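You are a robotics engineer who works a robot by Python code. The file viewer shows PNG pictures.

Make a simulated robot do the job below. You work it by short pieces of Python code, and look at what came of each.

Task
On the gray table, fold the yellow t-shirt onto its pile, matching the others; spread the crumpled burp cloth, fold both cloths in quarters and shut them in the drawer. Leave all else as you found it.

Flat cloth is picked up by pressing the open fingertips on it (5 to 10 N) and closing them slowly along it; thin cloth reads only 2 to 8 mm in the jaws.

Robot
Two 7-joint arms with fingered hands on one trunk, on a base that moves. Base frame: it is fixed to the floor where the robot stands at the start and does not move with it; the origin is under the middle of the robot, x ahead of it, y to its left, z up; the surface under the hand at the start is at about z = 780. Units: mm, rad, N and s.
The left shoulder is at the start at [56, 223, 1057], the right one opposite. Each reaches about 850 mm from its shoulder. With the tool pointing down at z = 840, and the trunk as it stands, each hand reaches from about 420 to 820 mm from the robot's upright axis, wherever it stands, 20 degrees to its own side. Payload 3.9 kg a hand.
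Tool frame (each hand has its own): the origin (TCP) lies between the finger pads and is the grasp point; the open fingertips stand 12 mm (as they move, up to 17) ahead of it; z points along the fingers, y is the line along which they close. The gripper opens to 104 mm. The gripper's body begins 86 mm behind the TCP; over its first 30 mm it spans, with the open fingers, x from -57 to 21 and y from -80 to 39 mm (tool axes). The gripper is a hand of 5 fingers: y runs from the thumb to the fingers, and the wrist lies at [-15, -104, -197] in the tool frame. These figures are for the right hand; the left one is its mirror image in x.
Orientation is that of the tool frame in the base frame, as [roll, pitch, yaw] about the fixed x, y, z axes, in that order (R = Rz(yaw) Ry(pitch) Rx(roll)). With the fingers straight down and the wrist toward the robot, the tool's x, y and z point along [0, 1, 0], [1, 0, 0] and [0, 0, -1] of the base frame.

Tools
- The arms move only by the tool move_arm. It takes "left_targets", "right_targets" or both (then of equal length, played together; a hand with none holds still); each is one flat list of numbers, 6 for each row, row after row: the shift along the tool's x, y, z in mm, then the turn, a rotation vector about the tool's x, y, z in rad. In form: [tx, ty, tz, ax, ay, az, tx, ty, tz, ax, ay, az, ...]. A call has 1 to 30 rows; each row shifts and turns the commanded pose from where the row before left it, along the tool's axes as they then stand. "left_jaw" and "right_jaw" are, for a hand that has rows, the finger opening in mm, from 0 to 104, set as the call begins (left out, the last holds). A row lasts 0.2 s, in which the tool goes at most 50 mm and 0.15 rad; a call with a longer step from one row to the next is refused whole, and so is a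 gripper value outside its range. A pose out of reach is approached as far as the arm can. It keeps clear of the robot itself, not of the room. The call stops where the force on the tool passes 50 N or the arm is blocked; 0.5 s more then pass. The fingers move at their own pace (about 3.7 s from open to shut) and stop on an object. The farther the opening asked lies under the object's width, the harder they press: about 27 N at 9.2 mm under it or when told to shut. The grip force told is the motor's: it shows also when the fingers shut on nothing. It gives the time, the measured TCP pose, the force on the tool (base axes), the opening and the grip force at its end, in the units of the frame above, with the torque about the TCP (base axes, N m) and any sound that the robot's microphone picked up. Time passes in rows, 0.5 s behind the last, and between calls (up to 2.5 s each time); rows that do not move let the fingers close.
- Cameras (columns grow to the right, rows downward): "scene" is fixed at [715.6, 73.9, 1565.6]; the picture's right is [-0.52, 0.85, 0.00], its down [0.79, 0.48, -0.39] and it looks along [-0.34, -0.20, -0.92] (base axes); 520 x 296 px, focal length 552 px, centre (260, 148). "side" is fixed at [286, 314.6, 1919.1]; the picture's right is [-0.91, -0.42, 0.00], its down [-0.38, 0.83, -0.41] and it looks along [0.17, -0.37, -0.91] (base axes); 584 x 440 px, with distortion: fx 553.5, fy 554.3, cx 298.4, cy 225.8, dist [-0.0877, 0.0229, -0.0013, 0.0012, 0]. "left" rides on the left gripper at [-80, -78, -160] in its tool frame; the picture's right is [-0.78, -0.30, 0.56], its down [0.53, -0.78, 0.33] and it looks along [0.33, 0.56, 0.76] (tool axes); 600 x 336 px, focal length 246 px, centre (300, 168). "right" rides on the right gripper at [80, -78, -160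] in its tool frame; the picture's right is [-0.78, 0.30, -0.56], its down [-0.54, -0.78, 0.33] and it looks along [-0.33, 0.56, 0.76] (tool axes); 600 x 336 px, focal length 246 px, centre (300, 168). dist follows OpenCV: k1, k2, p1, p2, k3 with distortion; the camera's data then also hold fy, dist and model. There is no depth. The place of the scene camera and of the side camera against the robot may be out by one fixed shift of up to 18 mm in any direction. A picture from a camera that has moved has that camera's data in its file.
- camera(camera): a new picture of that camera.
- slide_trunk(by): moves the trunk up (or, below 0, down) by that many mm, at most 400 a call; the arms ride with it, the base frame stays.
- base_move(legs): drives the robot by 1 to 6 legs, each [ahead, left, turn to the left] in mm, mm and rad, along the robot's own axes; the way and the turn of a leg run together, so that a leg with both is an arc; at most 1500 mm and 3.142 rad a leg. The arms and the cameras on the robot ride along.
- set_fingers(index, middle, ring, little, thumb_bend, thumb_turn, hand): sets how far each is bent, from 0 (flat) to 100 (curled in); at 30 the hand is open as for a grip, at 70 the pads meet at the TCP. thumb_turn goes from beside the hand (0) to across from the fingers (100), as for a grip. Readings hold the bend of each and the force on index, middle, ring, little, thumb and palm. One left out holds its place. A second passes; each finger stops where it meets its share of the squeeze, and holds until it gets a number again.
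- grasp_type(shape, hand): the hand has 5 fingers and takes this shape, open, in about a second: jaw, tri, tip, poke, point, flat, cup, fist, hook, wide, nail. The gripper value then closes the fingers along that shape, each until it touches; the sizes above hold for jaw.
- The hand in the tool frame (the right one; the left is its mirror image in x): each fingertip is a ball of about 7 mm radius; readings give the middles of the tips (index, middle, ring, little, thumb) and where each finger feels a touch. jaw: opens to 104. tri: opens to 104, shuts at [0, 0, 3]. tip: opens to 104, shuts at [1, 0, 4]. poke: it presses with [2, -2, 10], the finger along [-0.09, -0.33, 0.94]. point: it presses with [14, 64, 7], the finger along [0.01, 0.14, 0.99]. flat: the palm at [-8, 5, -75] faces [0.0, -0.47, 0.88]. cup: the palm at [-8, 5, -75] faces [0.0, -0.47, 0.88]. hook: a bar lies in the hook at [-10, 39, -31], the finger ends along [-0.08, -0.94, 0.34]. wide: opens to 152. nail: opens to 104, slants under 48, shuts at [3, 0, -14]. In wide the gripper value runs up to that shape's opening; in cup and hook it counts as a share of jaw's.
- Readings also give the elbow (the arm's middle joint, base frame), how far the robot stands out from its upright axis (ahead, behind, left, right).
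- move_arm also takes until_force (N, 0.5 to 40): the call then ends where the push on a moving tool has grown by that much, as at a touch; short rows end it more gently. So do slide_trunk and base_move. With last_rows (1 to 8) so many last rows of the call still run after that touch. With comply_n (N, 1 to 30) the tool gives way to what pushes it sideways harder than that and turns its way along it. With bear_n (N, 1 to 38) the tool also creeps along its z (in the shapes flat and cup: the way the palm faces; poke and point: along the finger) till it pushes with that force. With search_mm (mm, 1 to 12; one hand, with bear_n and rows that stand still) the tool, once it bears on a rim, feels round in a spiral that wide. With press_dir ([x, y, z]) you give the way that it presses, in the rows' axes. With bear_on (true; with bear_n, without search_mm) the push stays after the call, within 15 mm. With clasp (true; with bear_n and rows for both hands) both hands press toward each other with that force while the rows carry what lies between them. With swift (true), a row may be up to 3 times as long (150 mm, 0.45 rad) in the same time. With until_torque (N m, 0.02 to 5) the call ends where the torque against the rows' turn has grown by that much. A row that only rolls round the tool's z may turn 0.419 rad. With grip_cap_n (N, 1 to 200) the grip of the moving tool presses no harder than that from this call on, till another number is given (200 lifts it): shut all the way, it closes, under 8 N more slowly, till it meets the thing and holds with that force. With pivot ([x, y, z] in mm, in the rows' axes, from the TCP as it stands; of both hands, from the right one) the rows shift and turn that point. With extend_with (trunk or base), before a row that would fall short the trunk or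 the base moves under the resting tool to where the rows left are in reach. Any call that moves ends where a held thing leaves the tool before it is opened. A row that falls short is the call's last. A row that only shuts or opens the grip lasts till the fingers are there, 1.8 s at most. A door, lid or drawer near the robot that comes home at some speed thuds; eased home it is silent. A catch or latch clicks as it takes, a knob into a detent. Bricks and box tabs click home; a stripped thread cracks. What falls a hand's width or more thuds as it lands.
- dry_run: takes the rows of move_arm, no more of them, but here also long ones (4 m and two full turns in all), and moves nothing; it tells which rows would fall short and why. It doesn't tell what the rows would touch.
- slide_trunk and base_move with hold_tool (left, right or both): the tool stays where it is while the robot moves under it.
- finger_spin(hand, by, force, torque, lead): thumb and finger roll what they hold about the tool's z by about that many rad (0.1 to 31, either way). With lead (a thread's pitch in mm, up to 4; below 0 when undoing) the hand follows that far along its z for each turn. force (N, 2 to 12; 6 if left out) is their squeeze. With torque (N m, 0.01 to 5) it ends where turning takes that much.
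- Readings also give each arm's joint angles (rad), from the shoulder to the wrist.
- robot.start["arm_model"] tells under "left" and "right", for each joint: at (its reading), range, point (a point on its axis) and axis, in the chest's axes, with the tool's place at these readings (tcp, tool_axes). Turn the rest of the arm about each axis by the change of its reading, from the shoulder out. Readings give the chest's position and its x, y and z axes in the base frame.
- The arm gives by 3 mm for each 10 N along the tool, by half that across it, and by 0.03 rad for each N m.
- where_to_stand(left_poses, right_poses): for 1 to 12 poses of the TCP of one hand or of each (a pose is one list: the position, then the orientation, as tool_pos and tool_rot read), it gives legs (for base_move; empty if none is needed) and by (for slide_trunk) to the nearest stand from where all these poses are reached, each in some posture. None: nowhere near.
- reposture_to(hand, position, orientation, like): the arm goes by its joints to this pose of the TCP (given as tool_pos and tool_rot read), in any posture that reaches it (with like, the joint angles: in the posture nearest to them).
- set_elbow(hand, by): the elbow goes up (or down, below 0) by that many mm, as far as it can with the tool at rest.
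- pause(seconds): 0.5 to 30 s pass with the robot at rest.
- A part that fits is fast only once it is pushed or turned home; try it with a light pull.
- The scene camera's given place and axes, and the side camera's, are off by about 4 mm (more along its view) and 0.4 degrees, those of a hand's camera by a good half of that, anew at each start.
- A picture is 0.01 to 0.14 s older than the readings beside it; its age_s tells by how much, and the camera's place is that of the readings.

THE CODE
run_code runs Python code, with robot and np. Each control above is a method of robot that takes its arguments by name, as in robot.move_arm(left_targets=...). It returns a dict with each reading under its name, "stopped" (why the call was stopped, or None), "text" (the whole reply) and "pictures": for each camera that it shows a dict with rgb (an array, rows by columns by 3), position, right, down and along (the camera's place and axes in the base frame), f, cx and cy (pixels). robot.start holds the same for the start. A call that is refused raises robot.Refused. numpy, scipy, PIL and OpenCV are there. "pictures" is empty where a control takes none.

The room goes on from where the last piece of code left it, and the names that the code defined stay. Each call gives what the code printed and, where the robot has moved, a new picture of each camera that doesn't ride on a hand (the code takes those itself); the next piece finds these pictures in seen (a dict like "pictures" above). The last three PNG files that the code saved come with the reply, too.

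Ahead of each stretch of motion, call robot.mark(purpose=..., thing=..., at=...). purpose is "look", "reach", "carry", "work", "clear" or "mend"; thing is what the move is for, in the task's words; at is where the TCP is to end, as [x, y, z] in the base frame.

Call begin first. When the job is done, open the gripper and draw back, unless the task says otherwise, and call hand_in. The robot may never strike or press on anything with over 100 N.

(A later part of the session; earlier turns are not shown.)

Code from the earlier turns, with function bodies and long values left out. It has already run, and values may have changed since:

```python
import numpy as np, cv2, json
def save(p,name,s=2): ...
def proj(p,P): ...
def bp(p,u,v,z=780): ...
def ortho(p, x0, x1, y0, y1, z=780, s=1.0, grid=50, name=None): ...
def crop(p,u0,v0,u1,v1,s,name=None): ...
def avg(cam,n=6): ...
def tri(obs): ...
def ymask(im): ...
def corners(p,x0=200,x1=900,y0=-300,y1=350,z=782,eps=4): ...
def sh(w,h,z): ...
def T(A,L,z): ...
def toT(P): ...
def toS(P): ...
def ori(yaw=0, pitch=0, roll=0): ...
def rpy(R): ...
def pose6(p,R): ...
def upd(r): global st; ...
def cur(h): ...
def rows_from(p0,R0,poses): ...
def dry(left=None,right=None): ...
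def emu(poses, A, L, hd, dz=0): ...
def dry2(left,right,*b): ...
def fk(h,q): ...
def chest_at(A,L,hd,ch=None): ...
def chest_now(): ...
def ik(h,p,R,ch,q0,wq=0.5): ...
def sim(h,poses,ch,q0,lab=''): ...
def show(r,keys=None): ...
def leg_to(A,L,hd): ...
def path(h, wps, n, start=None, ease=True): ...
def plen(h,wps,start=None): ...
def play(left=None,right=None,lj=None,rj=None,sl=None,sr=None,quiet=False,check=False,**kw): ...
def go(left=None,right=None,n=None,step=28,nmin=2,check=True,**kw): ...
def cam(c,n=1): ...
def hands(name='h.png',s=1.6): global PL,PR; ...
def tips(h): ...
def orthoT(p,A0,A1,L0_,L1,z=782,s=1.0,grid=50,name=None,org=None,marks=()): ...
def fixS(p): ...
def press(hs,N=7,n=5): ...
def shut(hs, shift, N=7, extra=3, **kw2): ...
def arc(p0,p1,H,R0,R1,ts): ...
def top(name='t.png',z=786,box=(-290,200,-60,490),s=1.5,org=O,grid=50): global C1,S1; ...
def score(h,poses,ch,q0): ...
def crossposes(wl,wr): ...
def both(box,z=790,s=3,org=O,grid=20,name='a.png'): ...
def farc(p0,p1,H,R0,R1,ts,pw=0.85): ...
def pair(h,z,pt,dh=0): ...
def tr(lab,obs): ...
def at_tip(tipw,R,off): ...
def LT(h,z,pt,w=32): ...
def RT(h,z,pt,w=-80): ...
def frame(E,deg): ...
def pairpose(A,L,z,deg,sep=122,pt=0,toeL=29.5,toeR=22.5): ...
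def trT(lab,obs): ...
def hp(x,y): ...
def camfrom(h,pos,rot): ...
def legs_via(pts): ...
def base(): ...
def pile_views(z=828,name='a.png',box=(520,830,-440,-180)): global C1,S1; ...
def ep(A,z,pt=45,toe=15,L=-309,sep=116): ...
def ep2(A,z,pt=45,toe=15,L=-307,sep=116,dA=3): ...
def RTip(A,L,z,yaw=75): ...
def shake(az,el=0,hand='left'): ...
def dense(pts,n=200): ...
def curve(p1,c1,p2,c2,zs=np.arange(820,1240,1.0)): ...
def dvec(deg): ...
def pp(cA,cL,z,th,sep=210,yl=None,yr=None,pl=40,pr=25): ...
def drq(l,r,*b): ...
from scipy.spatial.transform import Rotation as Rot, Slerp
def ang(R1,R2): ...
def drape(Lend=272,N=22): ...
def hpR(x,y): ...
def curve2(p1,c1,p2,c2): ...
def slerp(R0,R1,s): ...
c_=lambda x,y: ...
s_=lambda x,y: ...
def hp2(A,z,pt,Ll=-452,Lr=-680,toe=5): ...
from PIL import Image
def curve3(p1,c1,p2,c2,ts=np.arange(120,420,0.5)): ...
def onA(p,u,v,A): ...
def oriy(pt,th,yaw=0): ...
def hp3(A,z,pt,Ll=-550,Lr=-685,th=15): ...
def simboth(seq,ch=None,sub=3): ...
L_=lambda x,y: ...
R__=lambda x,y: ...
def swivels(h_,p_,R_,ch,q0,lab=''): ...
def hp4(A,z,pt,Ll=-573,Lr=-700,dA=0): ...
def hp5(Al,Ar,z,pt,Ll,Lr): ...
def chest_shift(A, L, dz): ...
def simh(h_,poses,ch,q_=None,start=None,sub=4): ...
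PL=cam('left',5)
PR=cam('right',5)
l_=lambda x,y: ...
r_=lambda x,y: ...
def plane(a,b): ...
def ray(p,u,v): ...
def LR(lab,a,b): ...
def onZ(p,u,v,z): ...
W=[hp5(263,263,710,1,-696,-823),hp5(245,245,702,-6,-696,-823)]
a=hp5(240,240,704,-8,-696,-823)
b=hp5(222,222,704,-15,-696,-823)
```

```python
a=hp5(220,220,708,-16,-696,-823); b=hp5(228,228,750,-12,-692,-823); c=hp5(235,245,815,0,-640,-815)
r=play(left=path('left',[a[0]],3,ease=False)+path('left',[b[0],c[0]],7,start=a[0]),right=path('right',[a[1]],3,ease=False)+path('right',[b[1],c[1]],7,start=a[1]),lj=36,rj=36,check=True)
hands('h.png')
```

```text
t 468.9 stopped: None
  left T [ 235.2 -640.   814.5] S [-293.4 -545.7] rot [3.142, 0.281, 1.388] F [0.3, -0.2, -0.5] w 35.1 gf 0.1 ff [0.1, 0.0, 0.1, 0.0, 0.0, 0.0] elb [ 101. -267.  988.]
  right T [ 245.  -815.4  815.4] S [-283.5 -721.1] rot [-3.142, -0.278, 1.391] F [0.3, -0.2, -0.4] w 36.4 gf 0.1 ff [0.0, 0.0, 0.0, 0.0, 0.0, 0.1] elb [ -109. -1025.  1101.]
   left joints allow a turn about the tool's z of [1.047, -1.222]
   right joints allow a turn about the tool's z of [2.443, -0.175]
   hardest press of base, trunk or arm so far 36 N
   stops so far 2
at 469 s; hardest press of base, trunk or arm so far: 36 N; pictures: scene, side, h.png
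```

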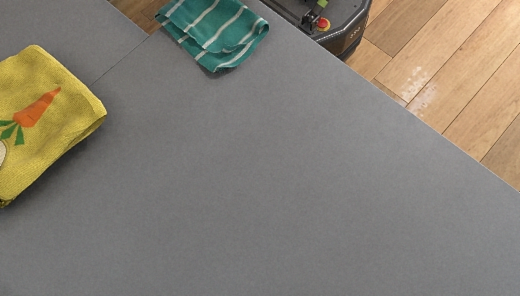

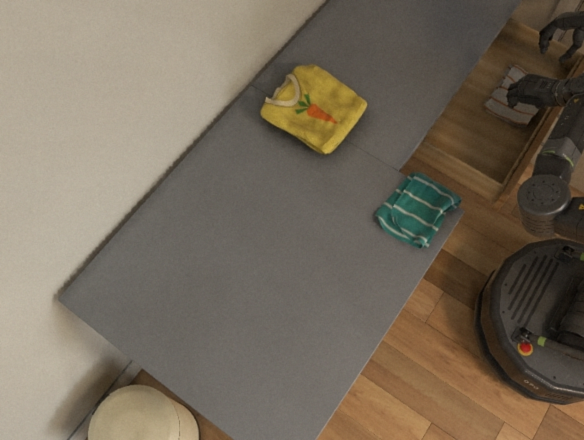

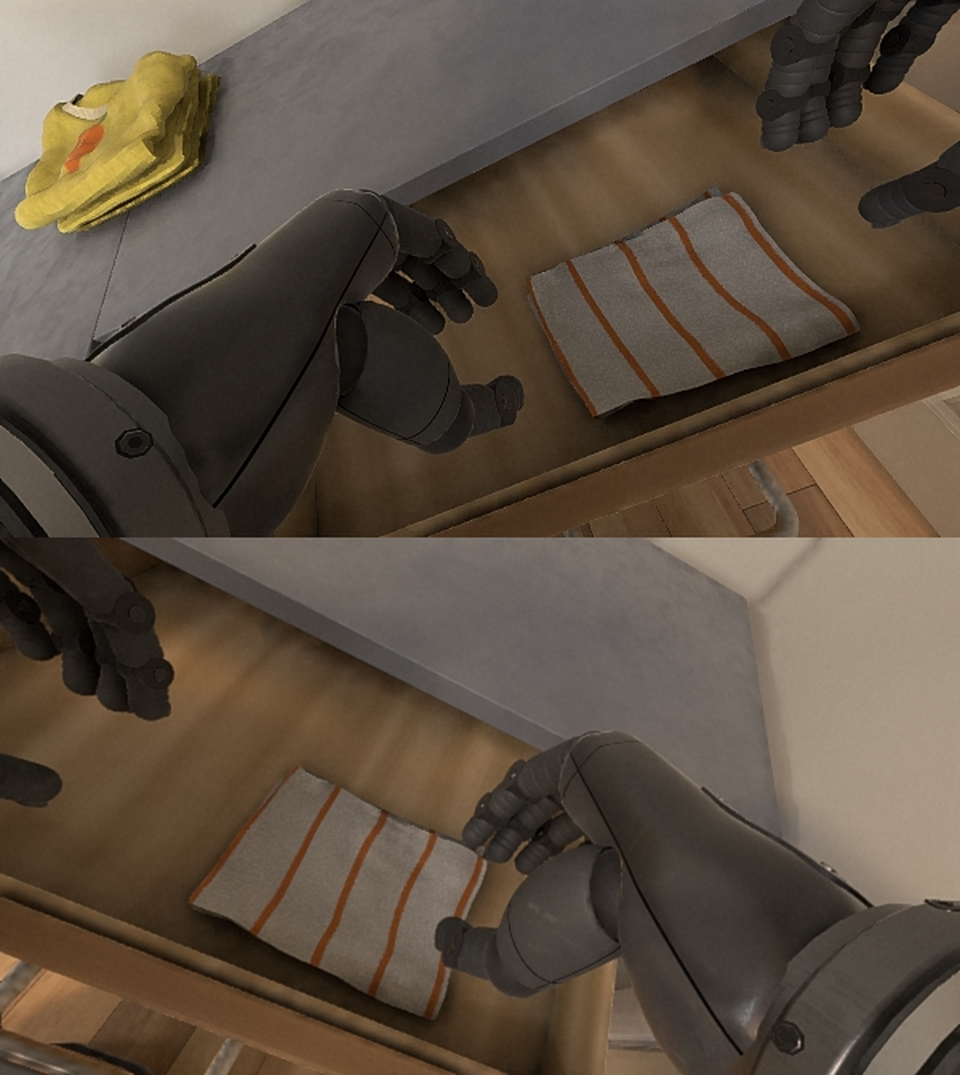

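```python
LR('far left',(528,277),(299,767)); LR('near left',(594,417),(189,902)); LR('near right',(859,330),(433,1019)); LR('far right',(733,192),(484,852))
PS=fixS(cam('side',8)); C1=cam('scene',8)
a=orthoT(PS,200,440,-380,-100,z=790,s=2.2); b=orthoT(C1,200,440,-380,-100,z=790,s=2.2)
Image.fromarray(np.hstack([a,b])).save('o.png')
simh('left',[(T(215,-520,865),oriy(8,-12,-15)),(T(170,-380,895),oriy(12,-5,-35)),(T(130,-240,910),ori(-52,15))],chest_now(),start=cur('left'))
simh('right',[(T(270,-700,860),oriy(12,10,25)),(T(295,-520,850),oriy(28,4,60)),(T(312,-365,800),ori(84,40)),(T(316,-295,785),ori(84,40)),(T(314,-315,797),ori(84,40)),(T(310,-350,900),ori(84,30)),(T(305,-400,965),ori(84,25)),(T(300,-455,860),ori(84,25)),(T(300,-540,770),ori(84,25)),(T(300,-620,712),ori(84,25))],chest_now(),start=cur('right'))
```

```text
far left [ 329.  -670.6  690.1] [[0.1, 0.1], [0.0, -0.1]]
near left [ 203.7 -671.4  700.4] [[-0.0, -0.1], [-0.1, 0.1]]
near right [ 194.4 -846.   688.6] [[-0.5, -0.4], [-0.1, 0.6]]
far right [ 312.3 -836.   713.8] [[-1.5, -2.5], [-1.0, 2.5]]
   l [ 215. -520.  865.] q [ 1.29  0.48 -1.5   2.08  0.51 -1.26  1.46] err 0 0.00 elb [  84. -130. 1027.] wr [ 104. -433. 1038.]
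   l [ 170. -380.  895.] q [ 1.4   1.07 -1.56  2.37  0.73 -0.84  0.96] err 0 0.00 elb [ -29.   13. 1088.] wr [  71. -272. 1064.]
   l [ 130. -240.  910.] q [ 1.51  1.62 -1.67  2.3   1.77 -0.53 -0.44] err 0 0.00 elb [-194.   62. 1128.] wr [  48. -111. 1073.]
   r [ 270. -700.  860.] q [ 1.4   1.18 -1.61  1.97  1.07 -0.52  0.62] err 0 0.00 elb [  -54. -1006.  1092.] wr [ 162. -804. 1026.]
   r [ 295. -520.  850.] q [ 1.31  0.76 -1.6   1.68  1.87 -0.25 -0.56] err 0 0.00 elb [  43. -923. 1046.] wr [ 228. -694.  974.]
   r [ 312. -365.  800.] q [ 0.98  0.18 -1.11  0.99  2.23 -0.76 -1.51] err 0 0.00 elb [  67. -752.  934.] wr [ 305. -572.  884.]
   r [ 316. -295.  785.] q [ 1.   -0.05 -1.09  0.71  2.23 -0.76 -1.62] err 0 0.00 elb [  72. -677.  941.] wr [ 309. -502.  869.]
   r [ 314. -315.  797.] q [ 1.    0.04 -1.11  0.85  2.22 -0.74 -1.54] err 0 0.00 elb [  73. -706.  939.] wr [ 307. -522.  881.]
   r [ 310. -350.  900.] q [ 1.3   0.25 -1.35  1.22  2.08 -0.66 -0.98] err 0 0.00 elb [ 111. -772. 1024.] wr [ 305. -540. 1019.]
   r [ 305. -400.  965.] q [ 1.47  0.38 -1.39  1.37  2.06 -0.75 -0.78] err 0 0.00 elb [ 113. -815. 1078.] wr [ 301. -579. 1100.]
   r [ 300. -455.  860.] q [ 1.25  0.49 -1.36  1.36  2.1  -0.73 -1.04] err 0 0.00 elb [  83. -847. 1017.] wr [ 296. -634.  995.]
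   r [ 300. -540.  770.] q [ 1.05  0.58 -1.26  1.22  2.21 -0.85 -1.4 ] err 0 0.00 elb [  45. -873.  973.] wr [ 296. -719.  905.]
   r [ 300. -620.  712.] q [ 0.94  0.6  -1.18  1.    2.3  -1.02 -1.68] err 0 0.00 elb [  25. -882.  954.] wr [ 296. -799.  847.]
at 469 s; hardest press of base, trunk or arm so far: 36 N; pictures: o.png
```

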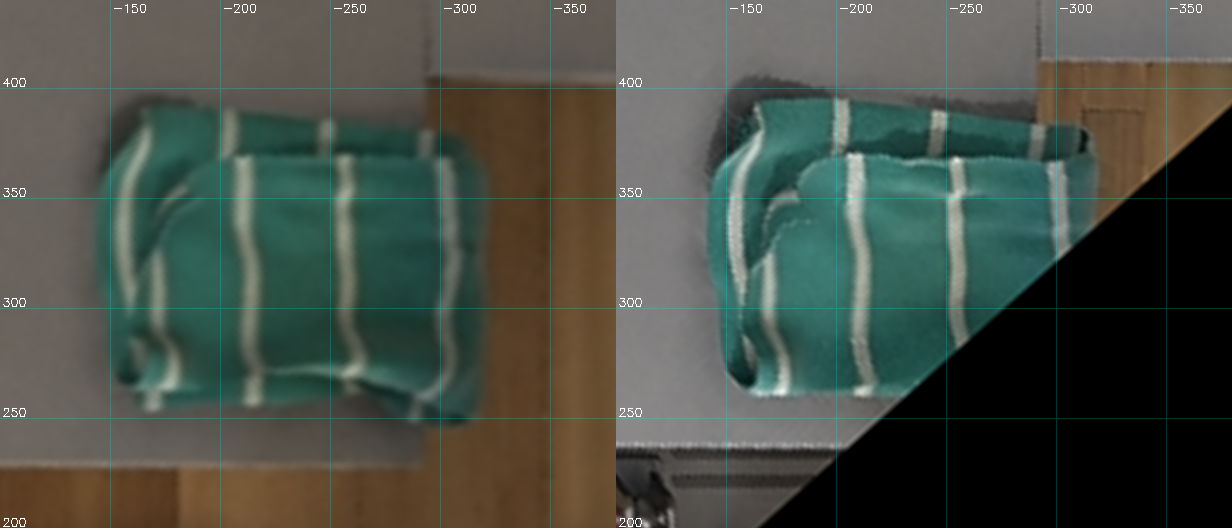

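```python
def vcam(h,p,R):
    if h=='left': o=[-80,-78,-160]; rt=[-0.78,-0.30,0.56]; dn=[0.53,-0.78,0.33]; al=[0.33,0.56,0.76]
    else: o=[80,-78,-160]; rt=[-0.78,0.30,-0.56]; dn=[-0.54,-0.78,0.33]; al=[-0.33,0.56,0.76]
    return dict(position=p+R@o,right=R@rt,down=R@dn,along=R@al,f=246,cx=300,cy=168)
def vp(c,X):
    d=X-c['position']; return np.round([300+246*d@c['right']/(d@c['along']),168+246*d@c['down']/(d@c['along'])])
tg=[T(315,-320,785),T(315,-150,790),T(310,-400,950),T(300,-460,690),T(300,-650,690)]
for (a,l,z,y,p) in [(130,-200,930,-30,10),(130,-220,920,-40,10),(150,-260,900,-35,10),(150,-260,900,-35,0),(140,-240,880,-45,10),(160,-290,880,-25,5)]:
    c=vcam('left',T(a,l,z),ori(y,p)); print((a,l,z,y,p),toT(c['position']).round(),[tuple(vp(c,X)) for X in tg])
```

```text
(130, -200, 930, -30, 10) [  -1. -217. 1074.] [(np.float64(332.0), np.float64(133.0)), (np.float64(274.0), np.float64(212.0)), (np.float64(304.0), np.float64(16.0)), (np.float64(402.0), np.float64(105.0)), (np.float64(453.0), np.float64(30.0))]
(130, -220, 920, -40, 10) [  -2. -214. 1064.] [(np.float64(306.0), np.float64(152.0)), (np.float64(256.0), np.float64(240.0)), (np.float64(266.0), np.float64(43.0)), (np.float64(369.0), np.float64(119.0)), (np.float64(405.0), np.float64(49.0))]
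(150, -260, 900, -35, 10) [  18. -266. 1044.] [(np.float64(303.0), np.float64(162.0)), (np.float64(242.0), np.float64(255.0)), (np.float64(258.0), np.float64(42.0)), (np.float64(376.0), np.float64(126.0)), (np.float64(423.0), np.float64(48.0))]
(150, -260, 900, -35, 0) [  40. -281. 1060.] [(np.float64(289.0), np.float64(145.0)), (np.float64(234.0), np.float64(241.0)), (np.float64(235.0), np.float64(20.0)), (np.float64(359.0), np.float64(102.0)), (np.float64(405.0), np.float64(15.0))]
(140, -240, 880, -45, 10) [   9. -223. 1024.] [(np.float64(283.0), np.float64(159.0)), (np.float64(230.0), np.float64(260.0)), (np.float64(228.0), np.float64(40.0)), (np.float64(350.0), np.float64(122.0)), (np.float64(382.0), np.float64(49.0))]
(160, -290, 880, -25, 5) [  43. -324. 1033.] [(np.float64(294.0), np.float64(153.0)), (np.float64(224.0), np.float64(242.0)), (np.float64(245.0), np.float64(18.0)), (np.float64(382.0), np.float64(116.0)), (np.float64(451.0), np.float64(24.0))]
at 469 s; hardest press of base, trunk or arm so far: 36 N; pictures: none, as the robot has not moved
```

```python
Rt=ori(85,42)
robot.mark(purpose='reach',thing='teal cloth',at=[float(x) for x in T(315,-358,795)])
r=go(left=[(T(215,-500,868),oriy(6,-12,-8)),(T(170,-350,900),oriy(11,-5,-17)),(T(135,-200,925),ori(-24,15))],
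     right=[(T(270,-705,855),oriy(12,10,25)),(T(300,-520,842),oriy(29,4,62)),(T(315,-362,793),Rt)],n=20,rj=60)
hands('h.png')
```

```text
t 474.0 stopped: None
  left T [ 135.6 -199.7  924.1] S [-393.  -105.5] rot [2.88, 0.0, 0.967] F [0.3, -0.2, -0.5] w 35.1 gf 0.1 ff [0.0, 0.1, 0.0, 0.0, 0.0, 0.0] elb [-228.   63. 1143.]
  right T [ 316.7 -362.3  793.1] S [-211.8 -268.1] rot [2.414, 0.0, 2.866] F [0.8, 0.4, -0.2] w 59.0 gf 0.1 ff [0.1, 0.0, 0.0, 0.0, 0.0, 0.0] elb [  65. -741.  928.]
   left joints allow a turn about the tool's z of [0.0, 0.0]
   right joints allow a turn about the tool's z of [1.222, -0.524]
   hardest press of base, trunk or arm so far 36 N
   stops so far 2
at 474 s; hardest press of base, trunk or arm so far: 36 N; pictures: scene, side, h.png
```

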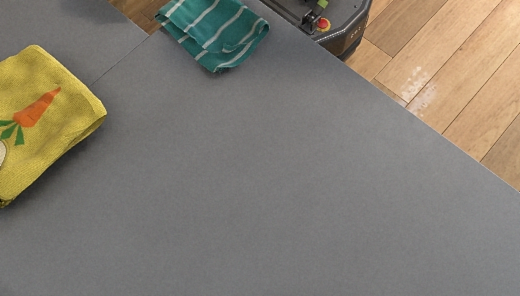

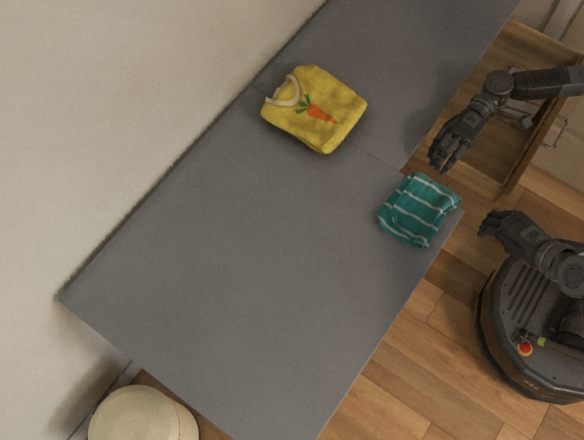

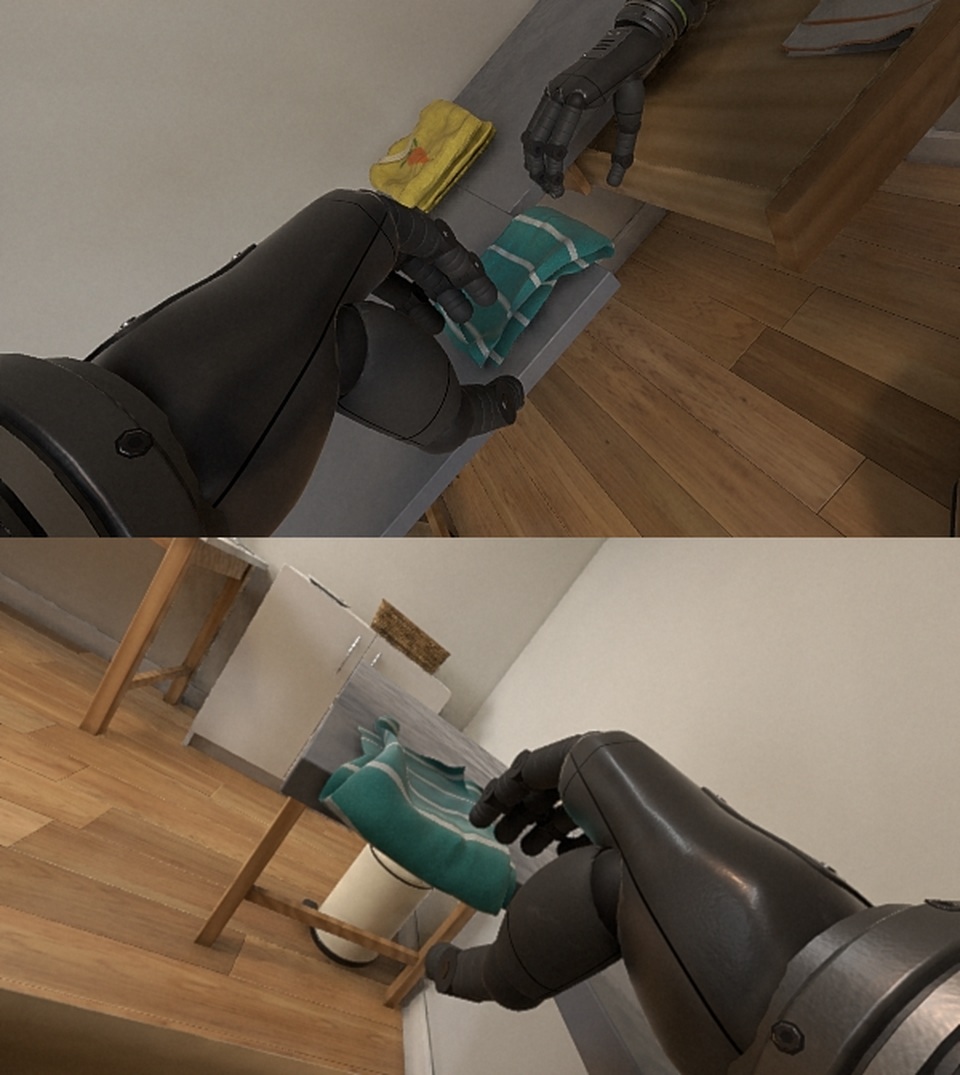

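```python
crop(PL,270,110,410,240,7,'c1.png'); crop(PR,165,95,345,255,6,'c2.png')
def onL(p,u,v,L):
    o=toT(np.array(p['position'])); d=np.array(p['along'])+(u-p['cx'])/p['f']*np.array(p['right'])+(v-p['cy'])/p['f']*np.array(p['down']); d=toT(d)-toT(np.zeros(3))
    return o+d*(L-o[1])/d[1]
LR('corner top',(610,273),(302,757)); LR('corner bot',(620,287),(281,793))
for u,v in((355,830),(400,866),(440,890),(497,914)): print('bottom',onL(PR,u/1.6,(v-537.6)/1.6,-322).round())
for u,v in((372,765),(410,808),(450,832),(503,853)): print('stripe',onL(PR,u/1.6,(v-537.6)/1.6,-303).round())
print([np.round(toT(t)) for t in tips('right')])
```

```text
corner top [ 224.  -296.2  779. ] [[-0.3, -0.2], [-0.5, 0.0]]
corner bot [ 225.2 -295.5  754.1] [[-0.3, -0.2], [-0.5, 0.1]]
bottom [ 265. -322.  768.]
bottom [ 299. -322.  761.]
bottom [ 329. -322.  759.]
bottom [ 373. -322.  763.]
stripe [ 256. -303.  798.]
stripe [ 288. -303.  788.]
stripe [ 318. -303.  788.]
stripe [ 358. -303.  794.]
[array([ 313., -332.,  815.]), array([ 330., -333.,  814.]), array([ 346., -337.,  818.]), array([ 361., -345.,  828.]), array([ 314., -389.,  766.])]
at 474 s; hardest press of base, trunk or arm so far: 36 N; pictures: c1.png, c2.png
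```

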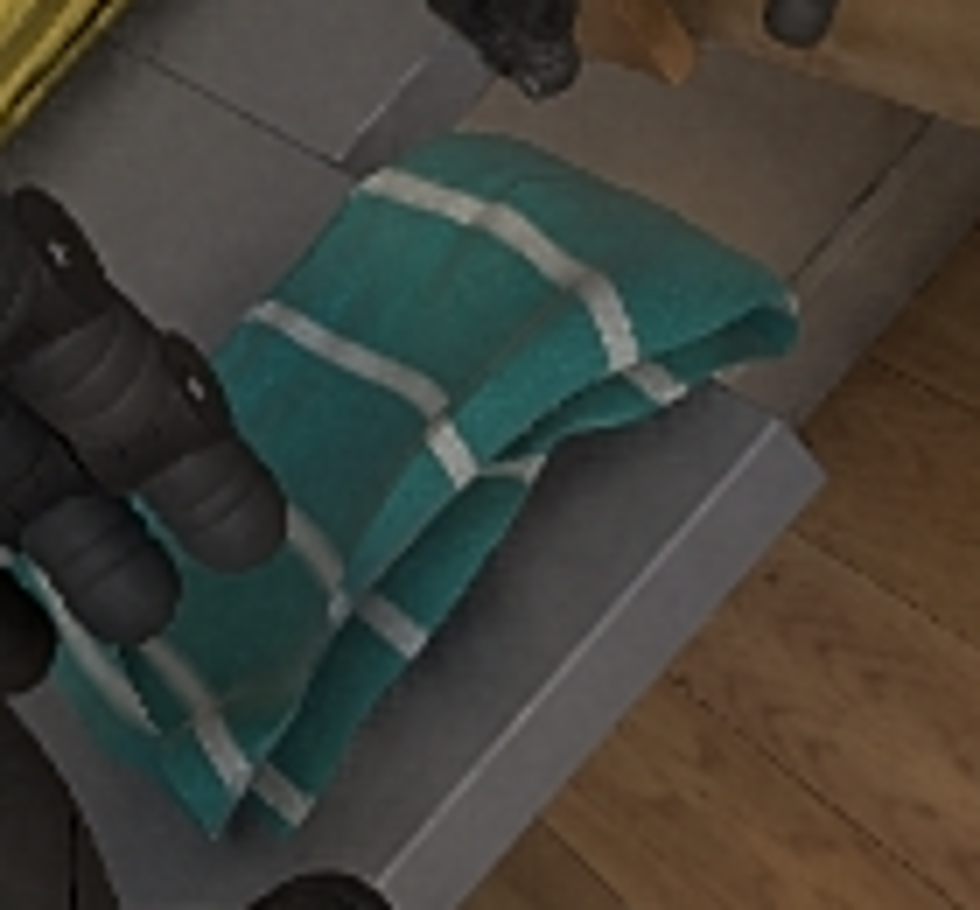

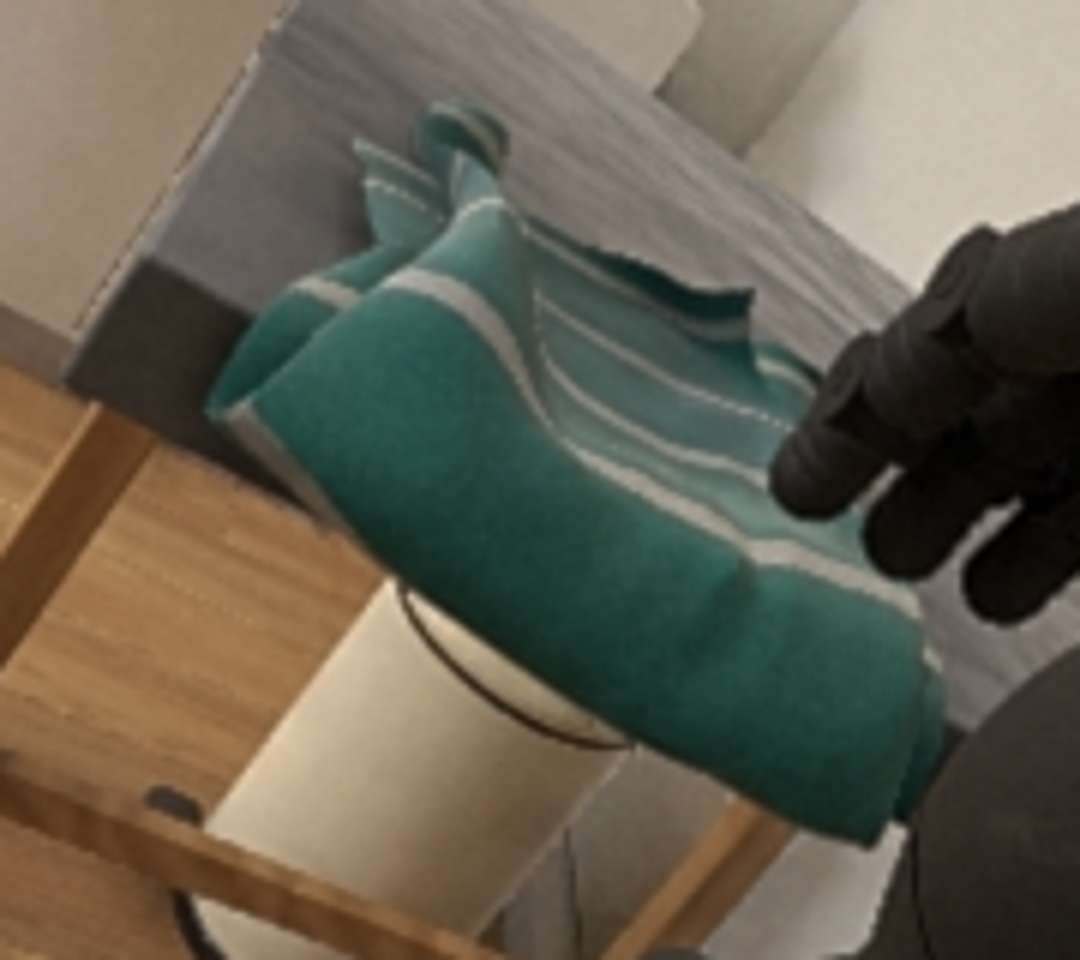

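```python
Rt=ori(86,46)
simh('right',[(T(314,-345,776),Rt),(T(315,-277,778),Rt),(T(314,-308,799),Rt)],chest_now(),start=cur('right'))
robot.mark(purpose='reach',thing='teal cloth',at=[float(x) for x in T(314,-308,799)])
r=go(right=[(T(314,-348,777),Rt),(T(315,-277,778),Rt)],n=9,rj=84)
print([np.round(toT(t)) for t in tips('right')])
hands('h.png')
```

```text
r [ 314. -345.  776.] q [ 0.93  0.04 -0.97  0.71  2.31 -0.93 -1.77] err 0 0.00 elb [  60. -703.  922.] wr [ 314. -560.  838.]
   r [ 315. -277.  778.] q [ 1.01 -0.18 -0.96  0.43  2.32 -0.94 -1.87] err 0 0.00 elb [  68. -630.  948.] wr [ 315. -492.  840.]
   r [ 314. -308.  799.] q [ 0.97 -0.02 -1.    0.72  2.29 -0.87 -1.71] err 0 0.00 elb [  67. -683.  932.] wr [ 314. -523.  861.]
t 476.2 stopped: None
  left T [ 135.7 -200.   924.1] S [-392.8 -105.8] rot [2.88, 0.0, 0.967] F [0.2, 0.2, -0.3] w 35.1 gf 0.0 ff [0.0, 0.1, 0.0, 0.0, 0.0, 0.0] elb [-227.   64. 1143.]
  right T [ 314.9 -276.6  778.6] S [-213.7 -182.3] rot [2.337, 0.0, 2.889] F [1.0, 0.2, 0.0] w 83.5 gf 0.0 ff [0.0, 0.0, 0.0, 0.0, 0.0, 0.0] elb [  73. -641.  948.]
   right joints allow a turn about the tool's z of [1.047, 0.0]
   hardest press of base, trunk or arm so far 36 N
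   stops so far 2
[array([ 312., -239.,  812.]), array([ 328., -241.,  811.]), array([ 345., -244.,  814.]), array([ 358., -257.,  826.]), array([ 313., -308.,  740.])]
at 476 s; hardest press of base, trunk or arm so far: 36 N; pictures: scene, side, h.png
```

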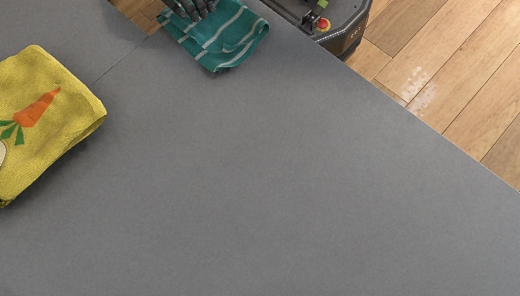

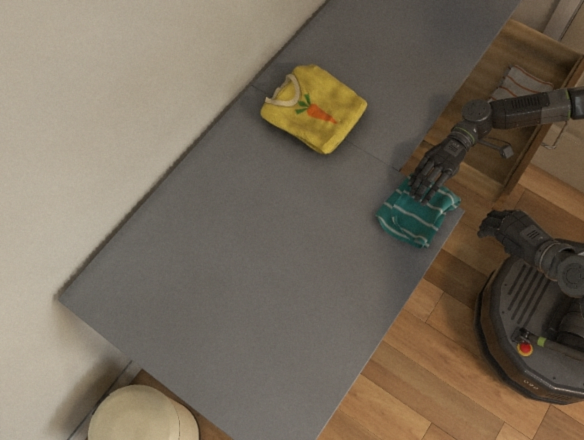

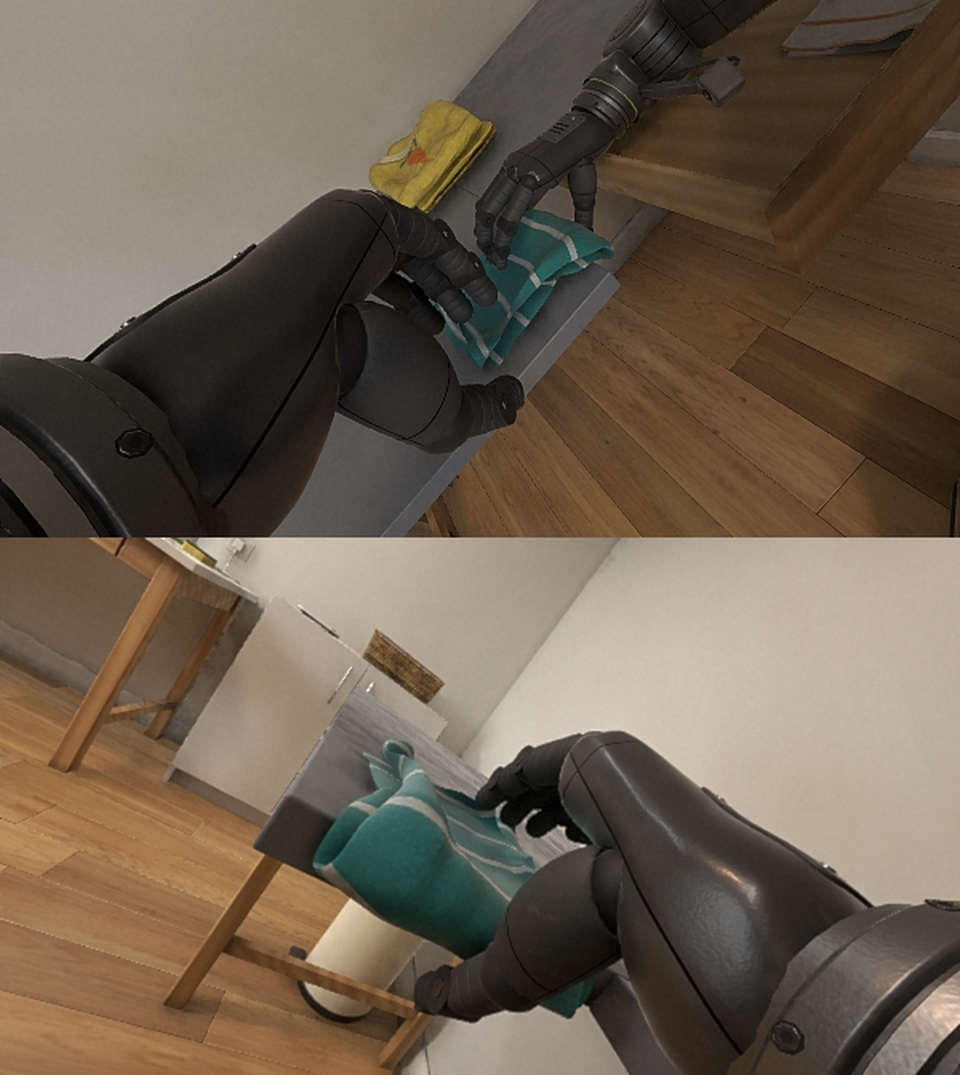

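```python
Rprev=Rot.from_euler('xyz',[2.414,0,2.866]).as_matrix(); pprev=T(316.7,-362.3,793.1)
pn,Rn=cur('right')
M=Rprev@Rn.T
Pp=dict(PR); Pp['position']=pprev+M@(np.array(PR['position'])-pn)
for k in('right','down','along'): Pp[k]=M@np.array(PR[k])
f=lambda u,v:(u/1.6,(v-537.6)/1.6)
trT('far corner',[(Pp,*f(497,914)),(PR,*f(574,1018))])
trT('near corner',[(Pp,*f(319,799)),(PR,*f(314,866)),(PL,613/1.6,253/1.6)])
trT('table corner',[(Pp,*f(302,757)),(PR,*f(289,795)),(PL,610/1.6,273/1.6)])
# lower outline: tangent lines from both views in the plane A=const
for A_ in (290,305,320):
    out=[]
    for P_,pts in ((Pp,[(355,830),(380,851),(400,866),(420,879),(440,890),(470,905)]),(PR,[(350,893),(380,916),(400,925),(420,935),(440,947),(462,958)])):
        c=toT(np.array(P_['position'])); best=[]
        for Lq in (-305,-315,-325,-335):
            Q=np.array([onL(P_,*f(*q),Lq) for q in pts]); best.append(round(float(np.interp(A_,Q[:,0],Q[:,2]))))
        out.append(best)
    print(A_,out)
crop(PR,180,110,400,320,5,'c2.png')
```

```text
far corner [ 370.8 -324.7  763.5] [[-0.4, 0.4], [0.5, -0.8]]
near corner [ 242.6 -316.8  770.8] [[0.0, 1.2], [0.3, -2.2], [0.1, -0.0]]
table corner [ 224.6 -296.5  779.1] [[-0.3, 0.5], [-1.2, -0.8], [-0.6, -0.3]]
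290 [[756, 760, 764, 769], [757, 762, 768, 773]]
305 [[753, 758, 762, 767], [756, 761, 767, 773]]
320 [[752, 756, 761, 766], [755, 761, 767, 773]]
at 476 s; hardest press of base, trunk or arm so far: 36 N; pictures: c2.png
```

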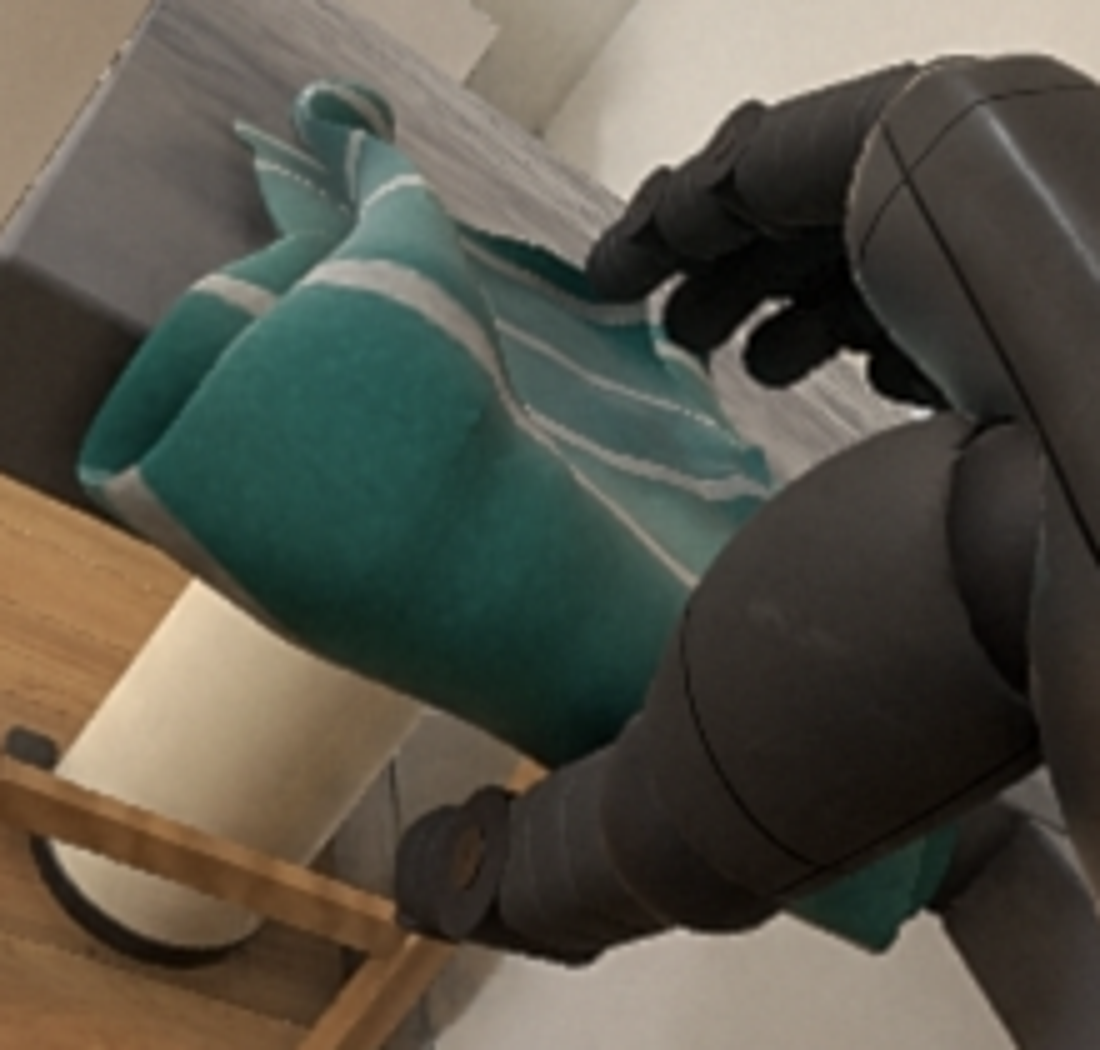

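```python
e=(T(314,-305,799),Rt)
r=play(right=path('right',[e],15,ease=False)+[e]*3,rj=0)
print([np.round(toT(t)) for t in tips('right')])
hands('h.png')
```

```text
t 480.3 stopped: None
  left T [ 135.7 -200.   924. ] S [-392.8 -105.8] rot [2.88, 0.0, 0.967] F [0.2, 0.1, -0.3] w 35.1 gf 0.0 ff [0.1, 0.0, 0.0, 0.0, 0.0, 0.1] elb [-227.   64. 1143.]
  right T [ 314.7 -304.2  799.7] S [-213.8 -210. ] rot [2.335, 0.0, 2.888] F [0.8, 0.0, 0.6] w 0.0 gf 27.1 ff [0.1, 0.1, 0.0, 0.0, 0.0, 0.1] elb [  78. -691.  945.]
   left_mean force [0.19, 0.08, -0.33]
   right_mean force [0.86, 0.7, 0.55]
   right joints allow a turn about the tool's z of [1.047, -0.349]
   hardest press of base, trunk or arm so far 36 N
   stops so far 2
[array([ 309., -299.,  798.]), array([ 327., -300.,  797.]), array([ 342., -306.,  800.]), array([ 359., -288.,  837.]), array([ 314., -309.,  789.])]
at 480 s; hardest press of base, trunk or arm so far: 36 N; pictures: scene, side, h.png
```

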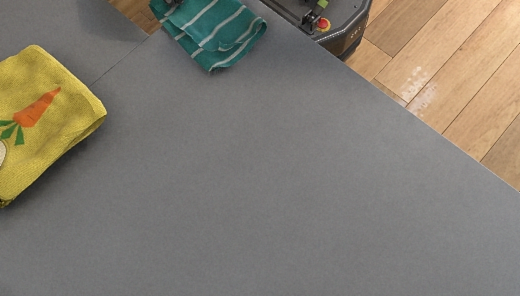

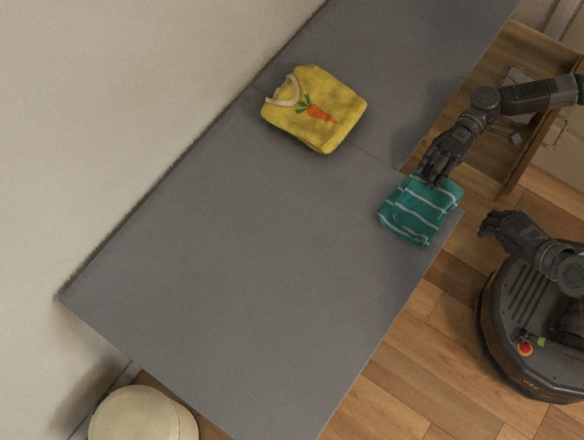

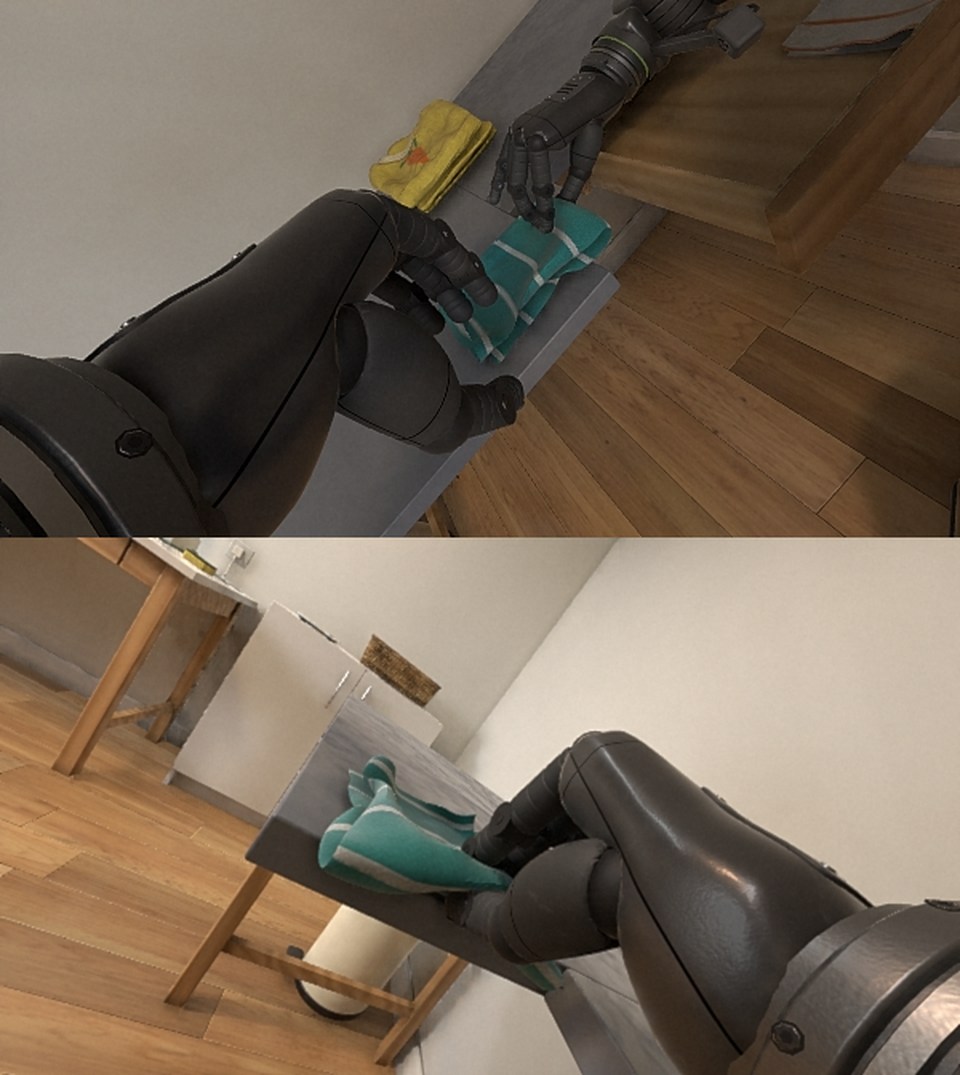

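```python
robot.mark(purpose='carry',thing='teal cloth',at=[float(x) for x in T(298,-615,712)])
r=go(right=[(T(313,-322,865),ori(87,36)),(T(308,-372,938),ori(88,27)),(T(300,-462,925),ori(88,24))],n=18)
hands('h.png')
```

```text
t 484.5 stopped: None
  left T [ 135.8 -200.   923.9] S [-392.7 -105.7] rot [2.88, 0.0, 0.967] F [0.1, 0.0, -0.6] w 35.1 gf 0.0 ff [0.0, 0.0, 0.0, 0.1, 0.1, 0.1] elb [-228.   63. 1144.]
  right T [ 299.9 -462.   924.8] S [-228.6 -367.7] rot [2.724, 0.002, 2.93] F [0.6, 0.1, -0.5] w 0.0 gf 26.9 ff [0.1, 0.0, 0.0, 0.0, 0.0, 0.0] elb [  97. -855. 1082.]
   right joints allow a turn about the tool's z of [0.873, -2.094]
   hardest press of base, trunk or arm so far 36 N
   stops so far 2
at 485 s; hardest press of base, trunk or arm so far: 36 N; pictures: scene, side, h.png
```

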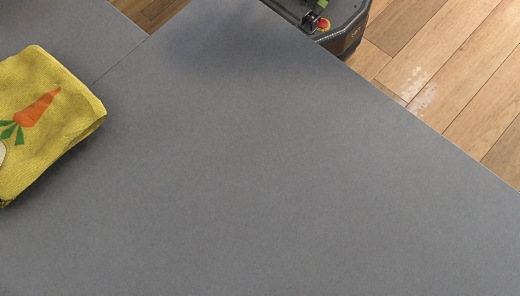

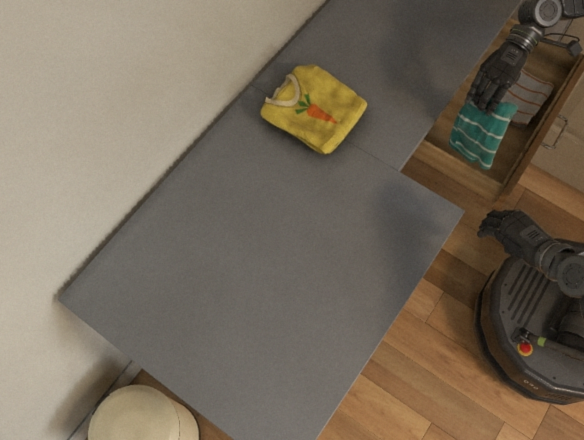

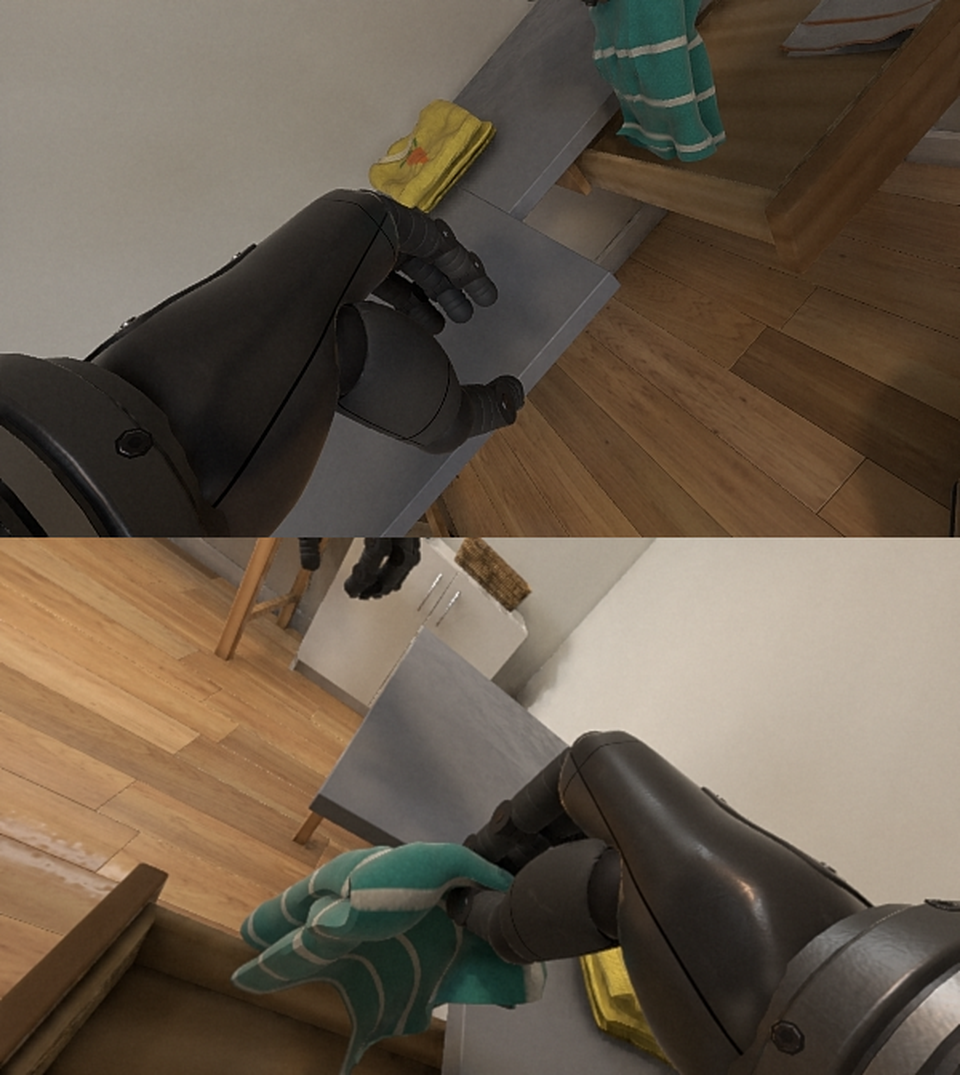

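```python
PS=fixS(cam('side',8))
crop(PS,430,70,560,200,7,'c.png'); crop(PL,350,0,500,150,6,'c1.png'); crop(PR,120,170,370,336,4,'c2.png')
```

```text
at 487 s; hardest press of base, trunk or arm so far: 36 N; pictures: c.png, c1.png, c2.png
```

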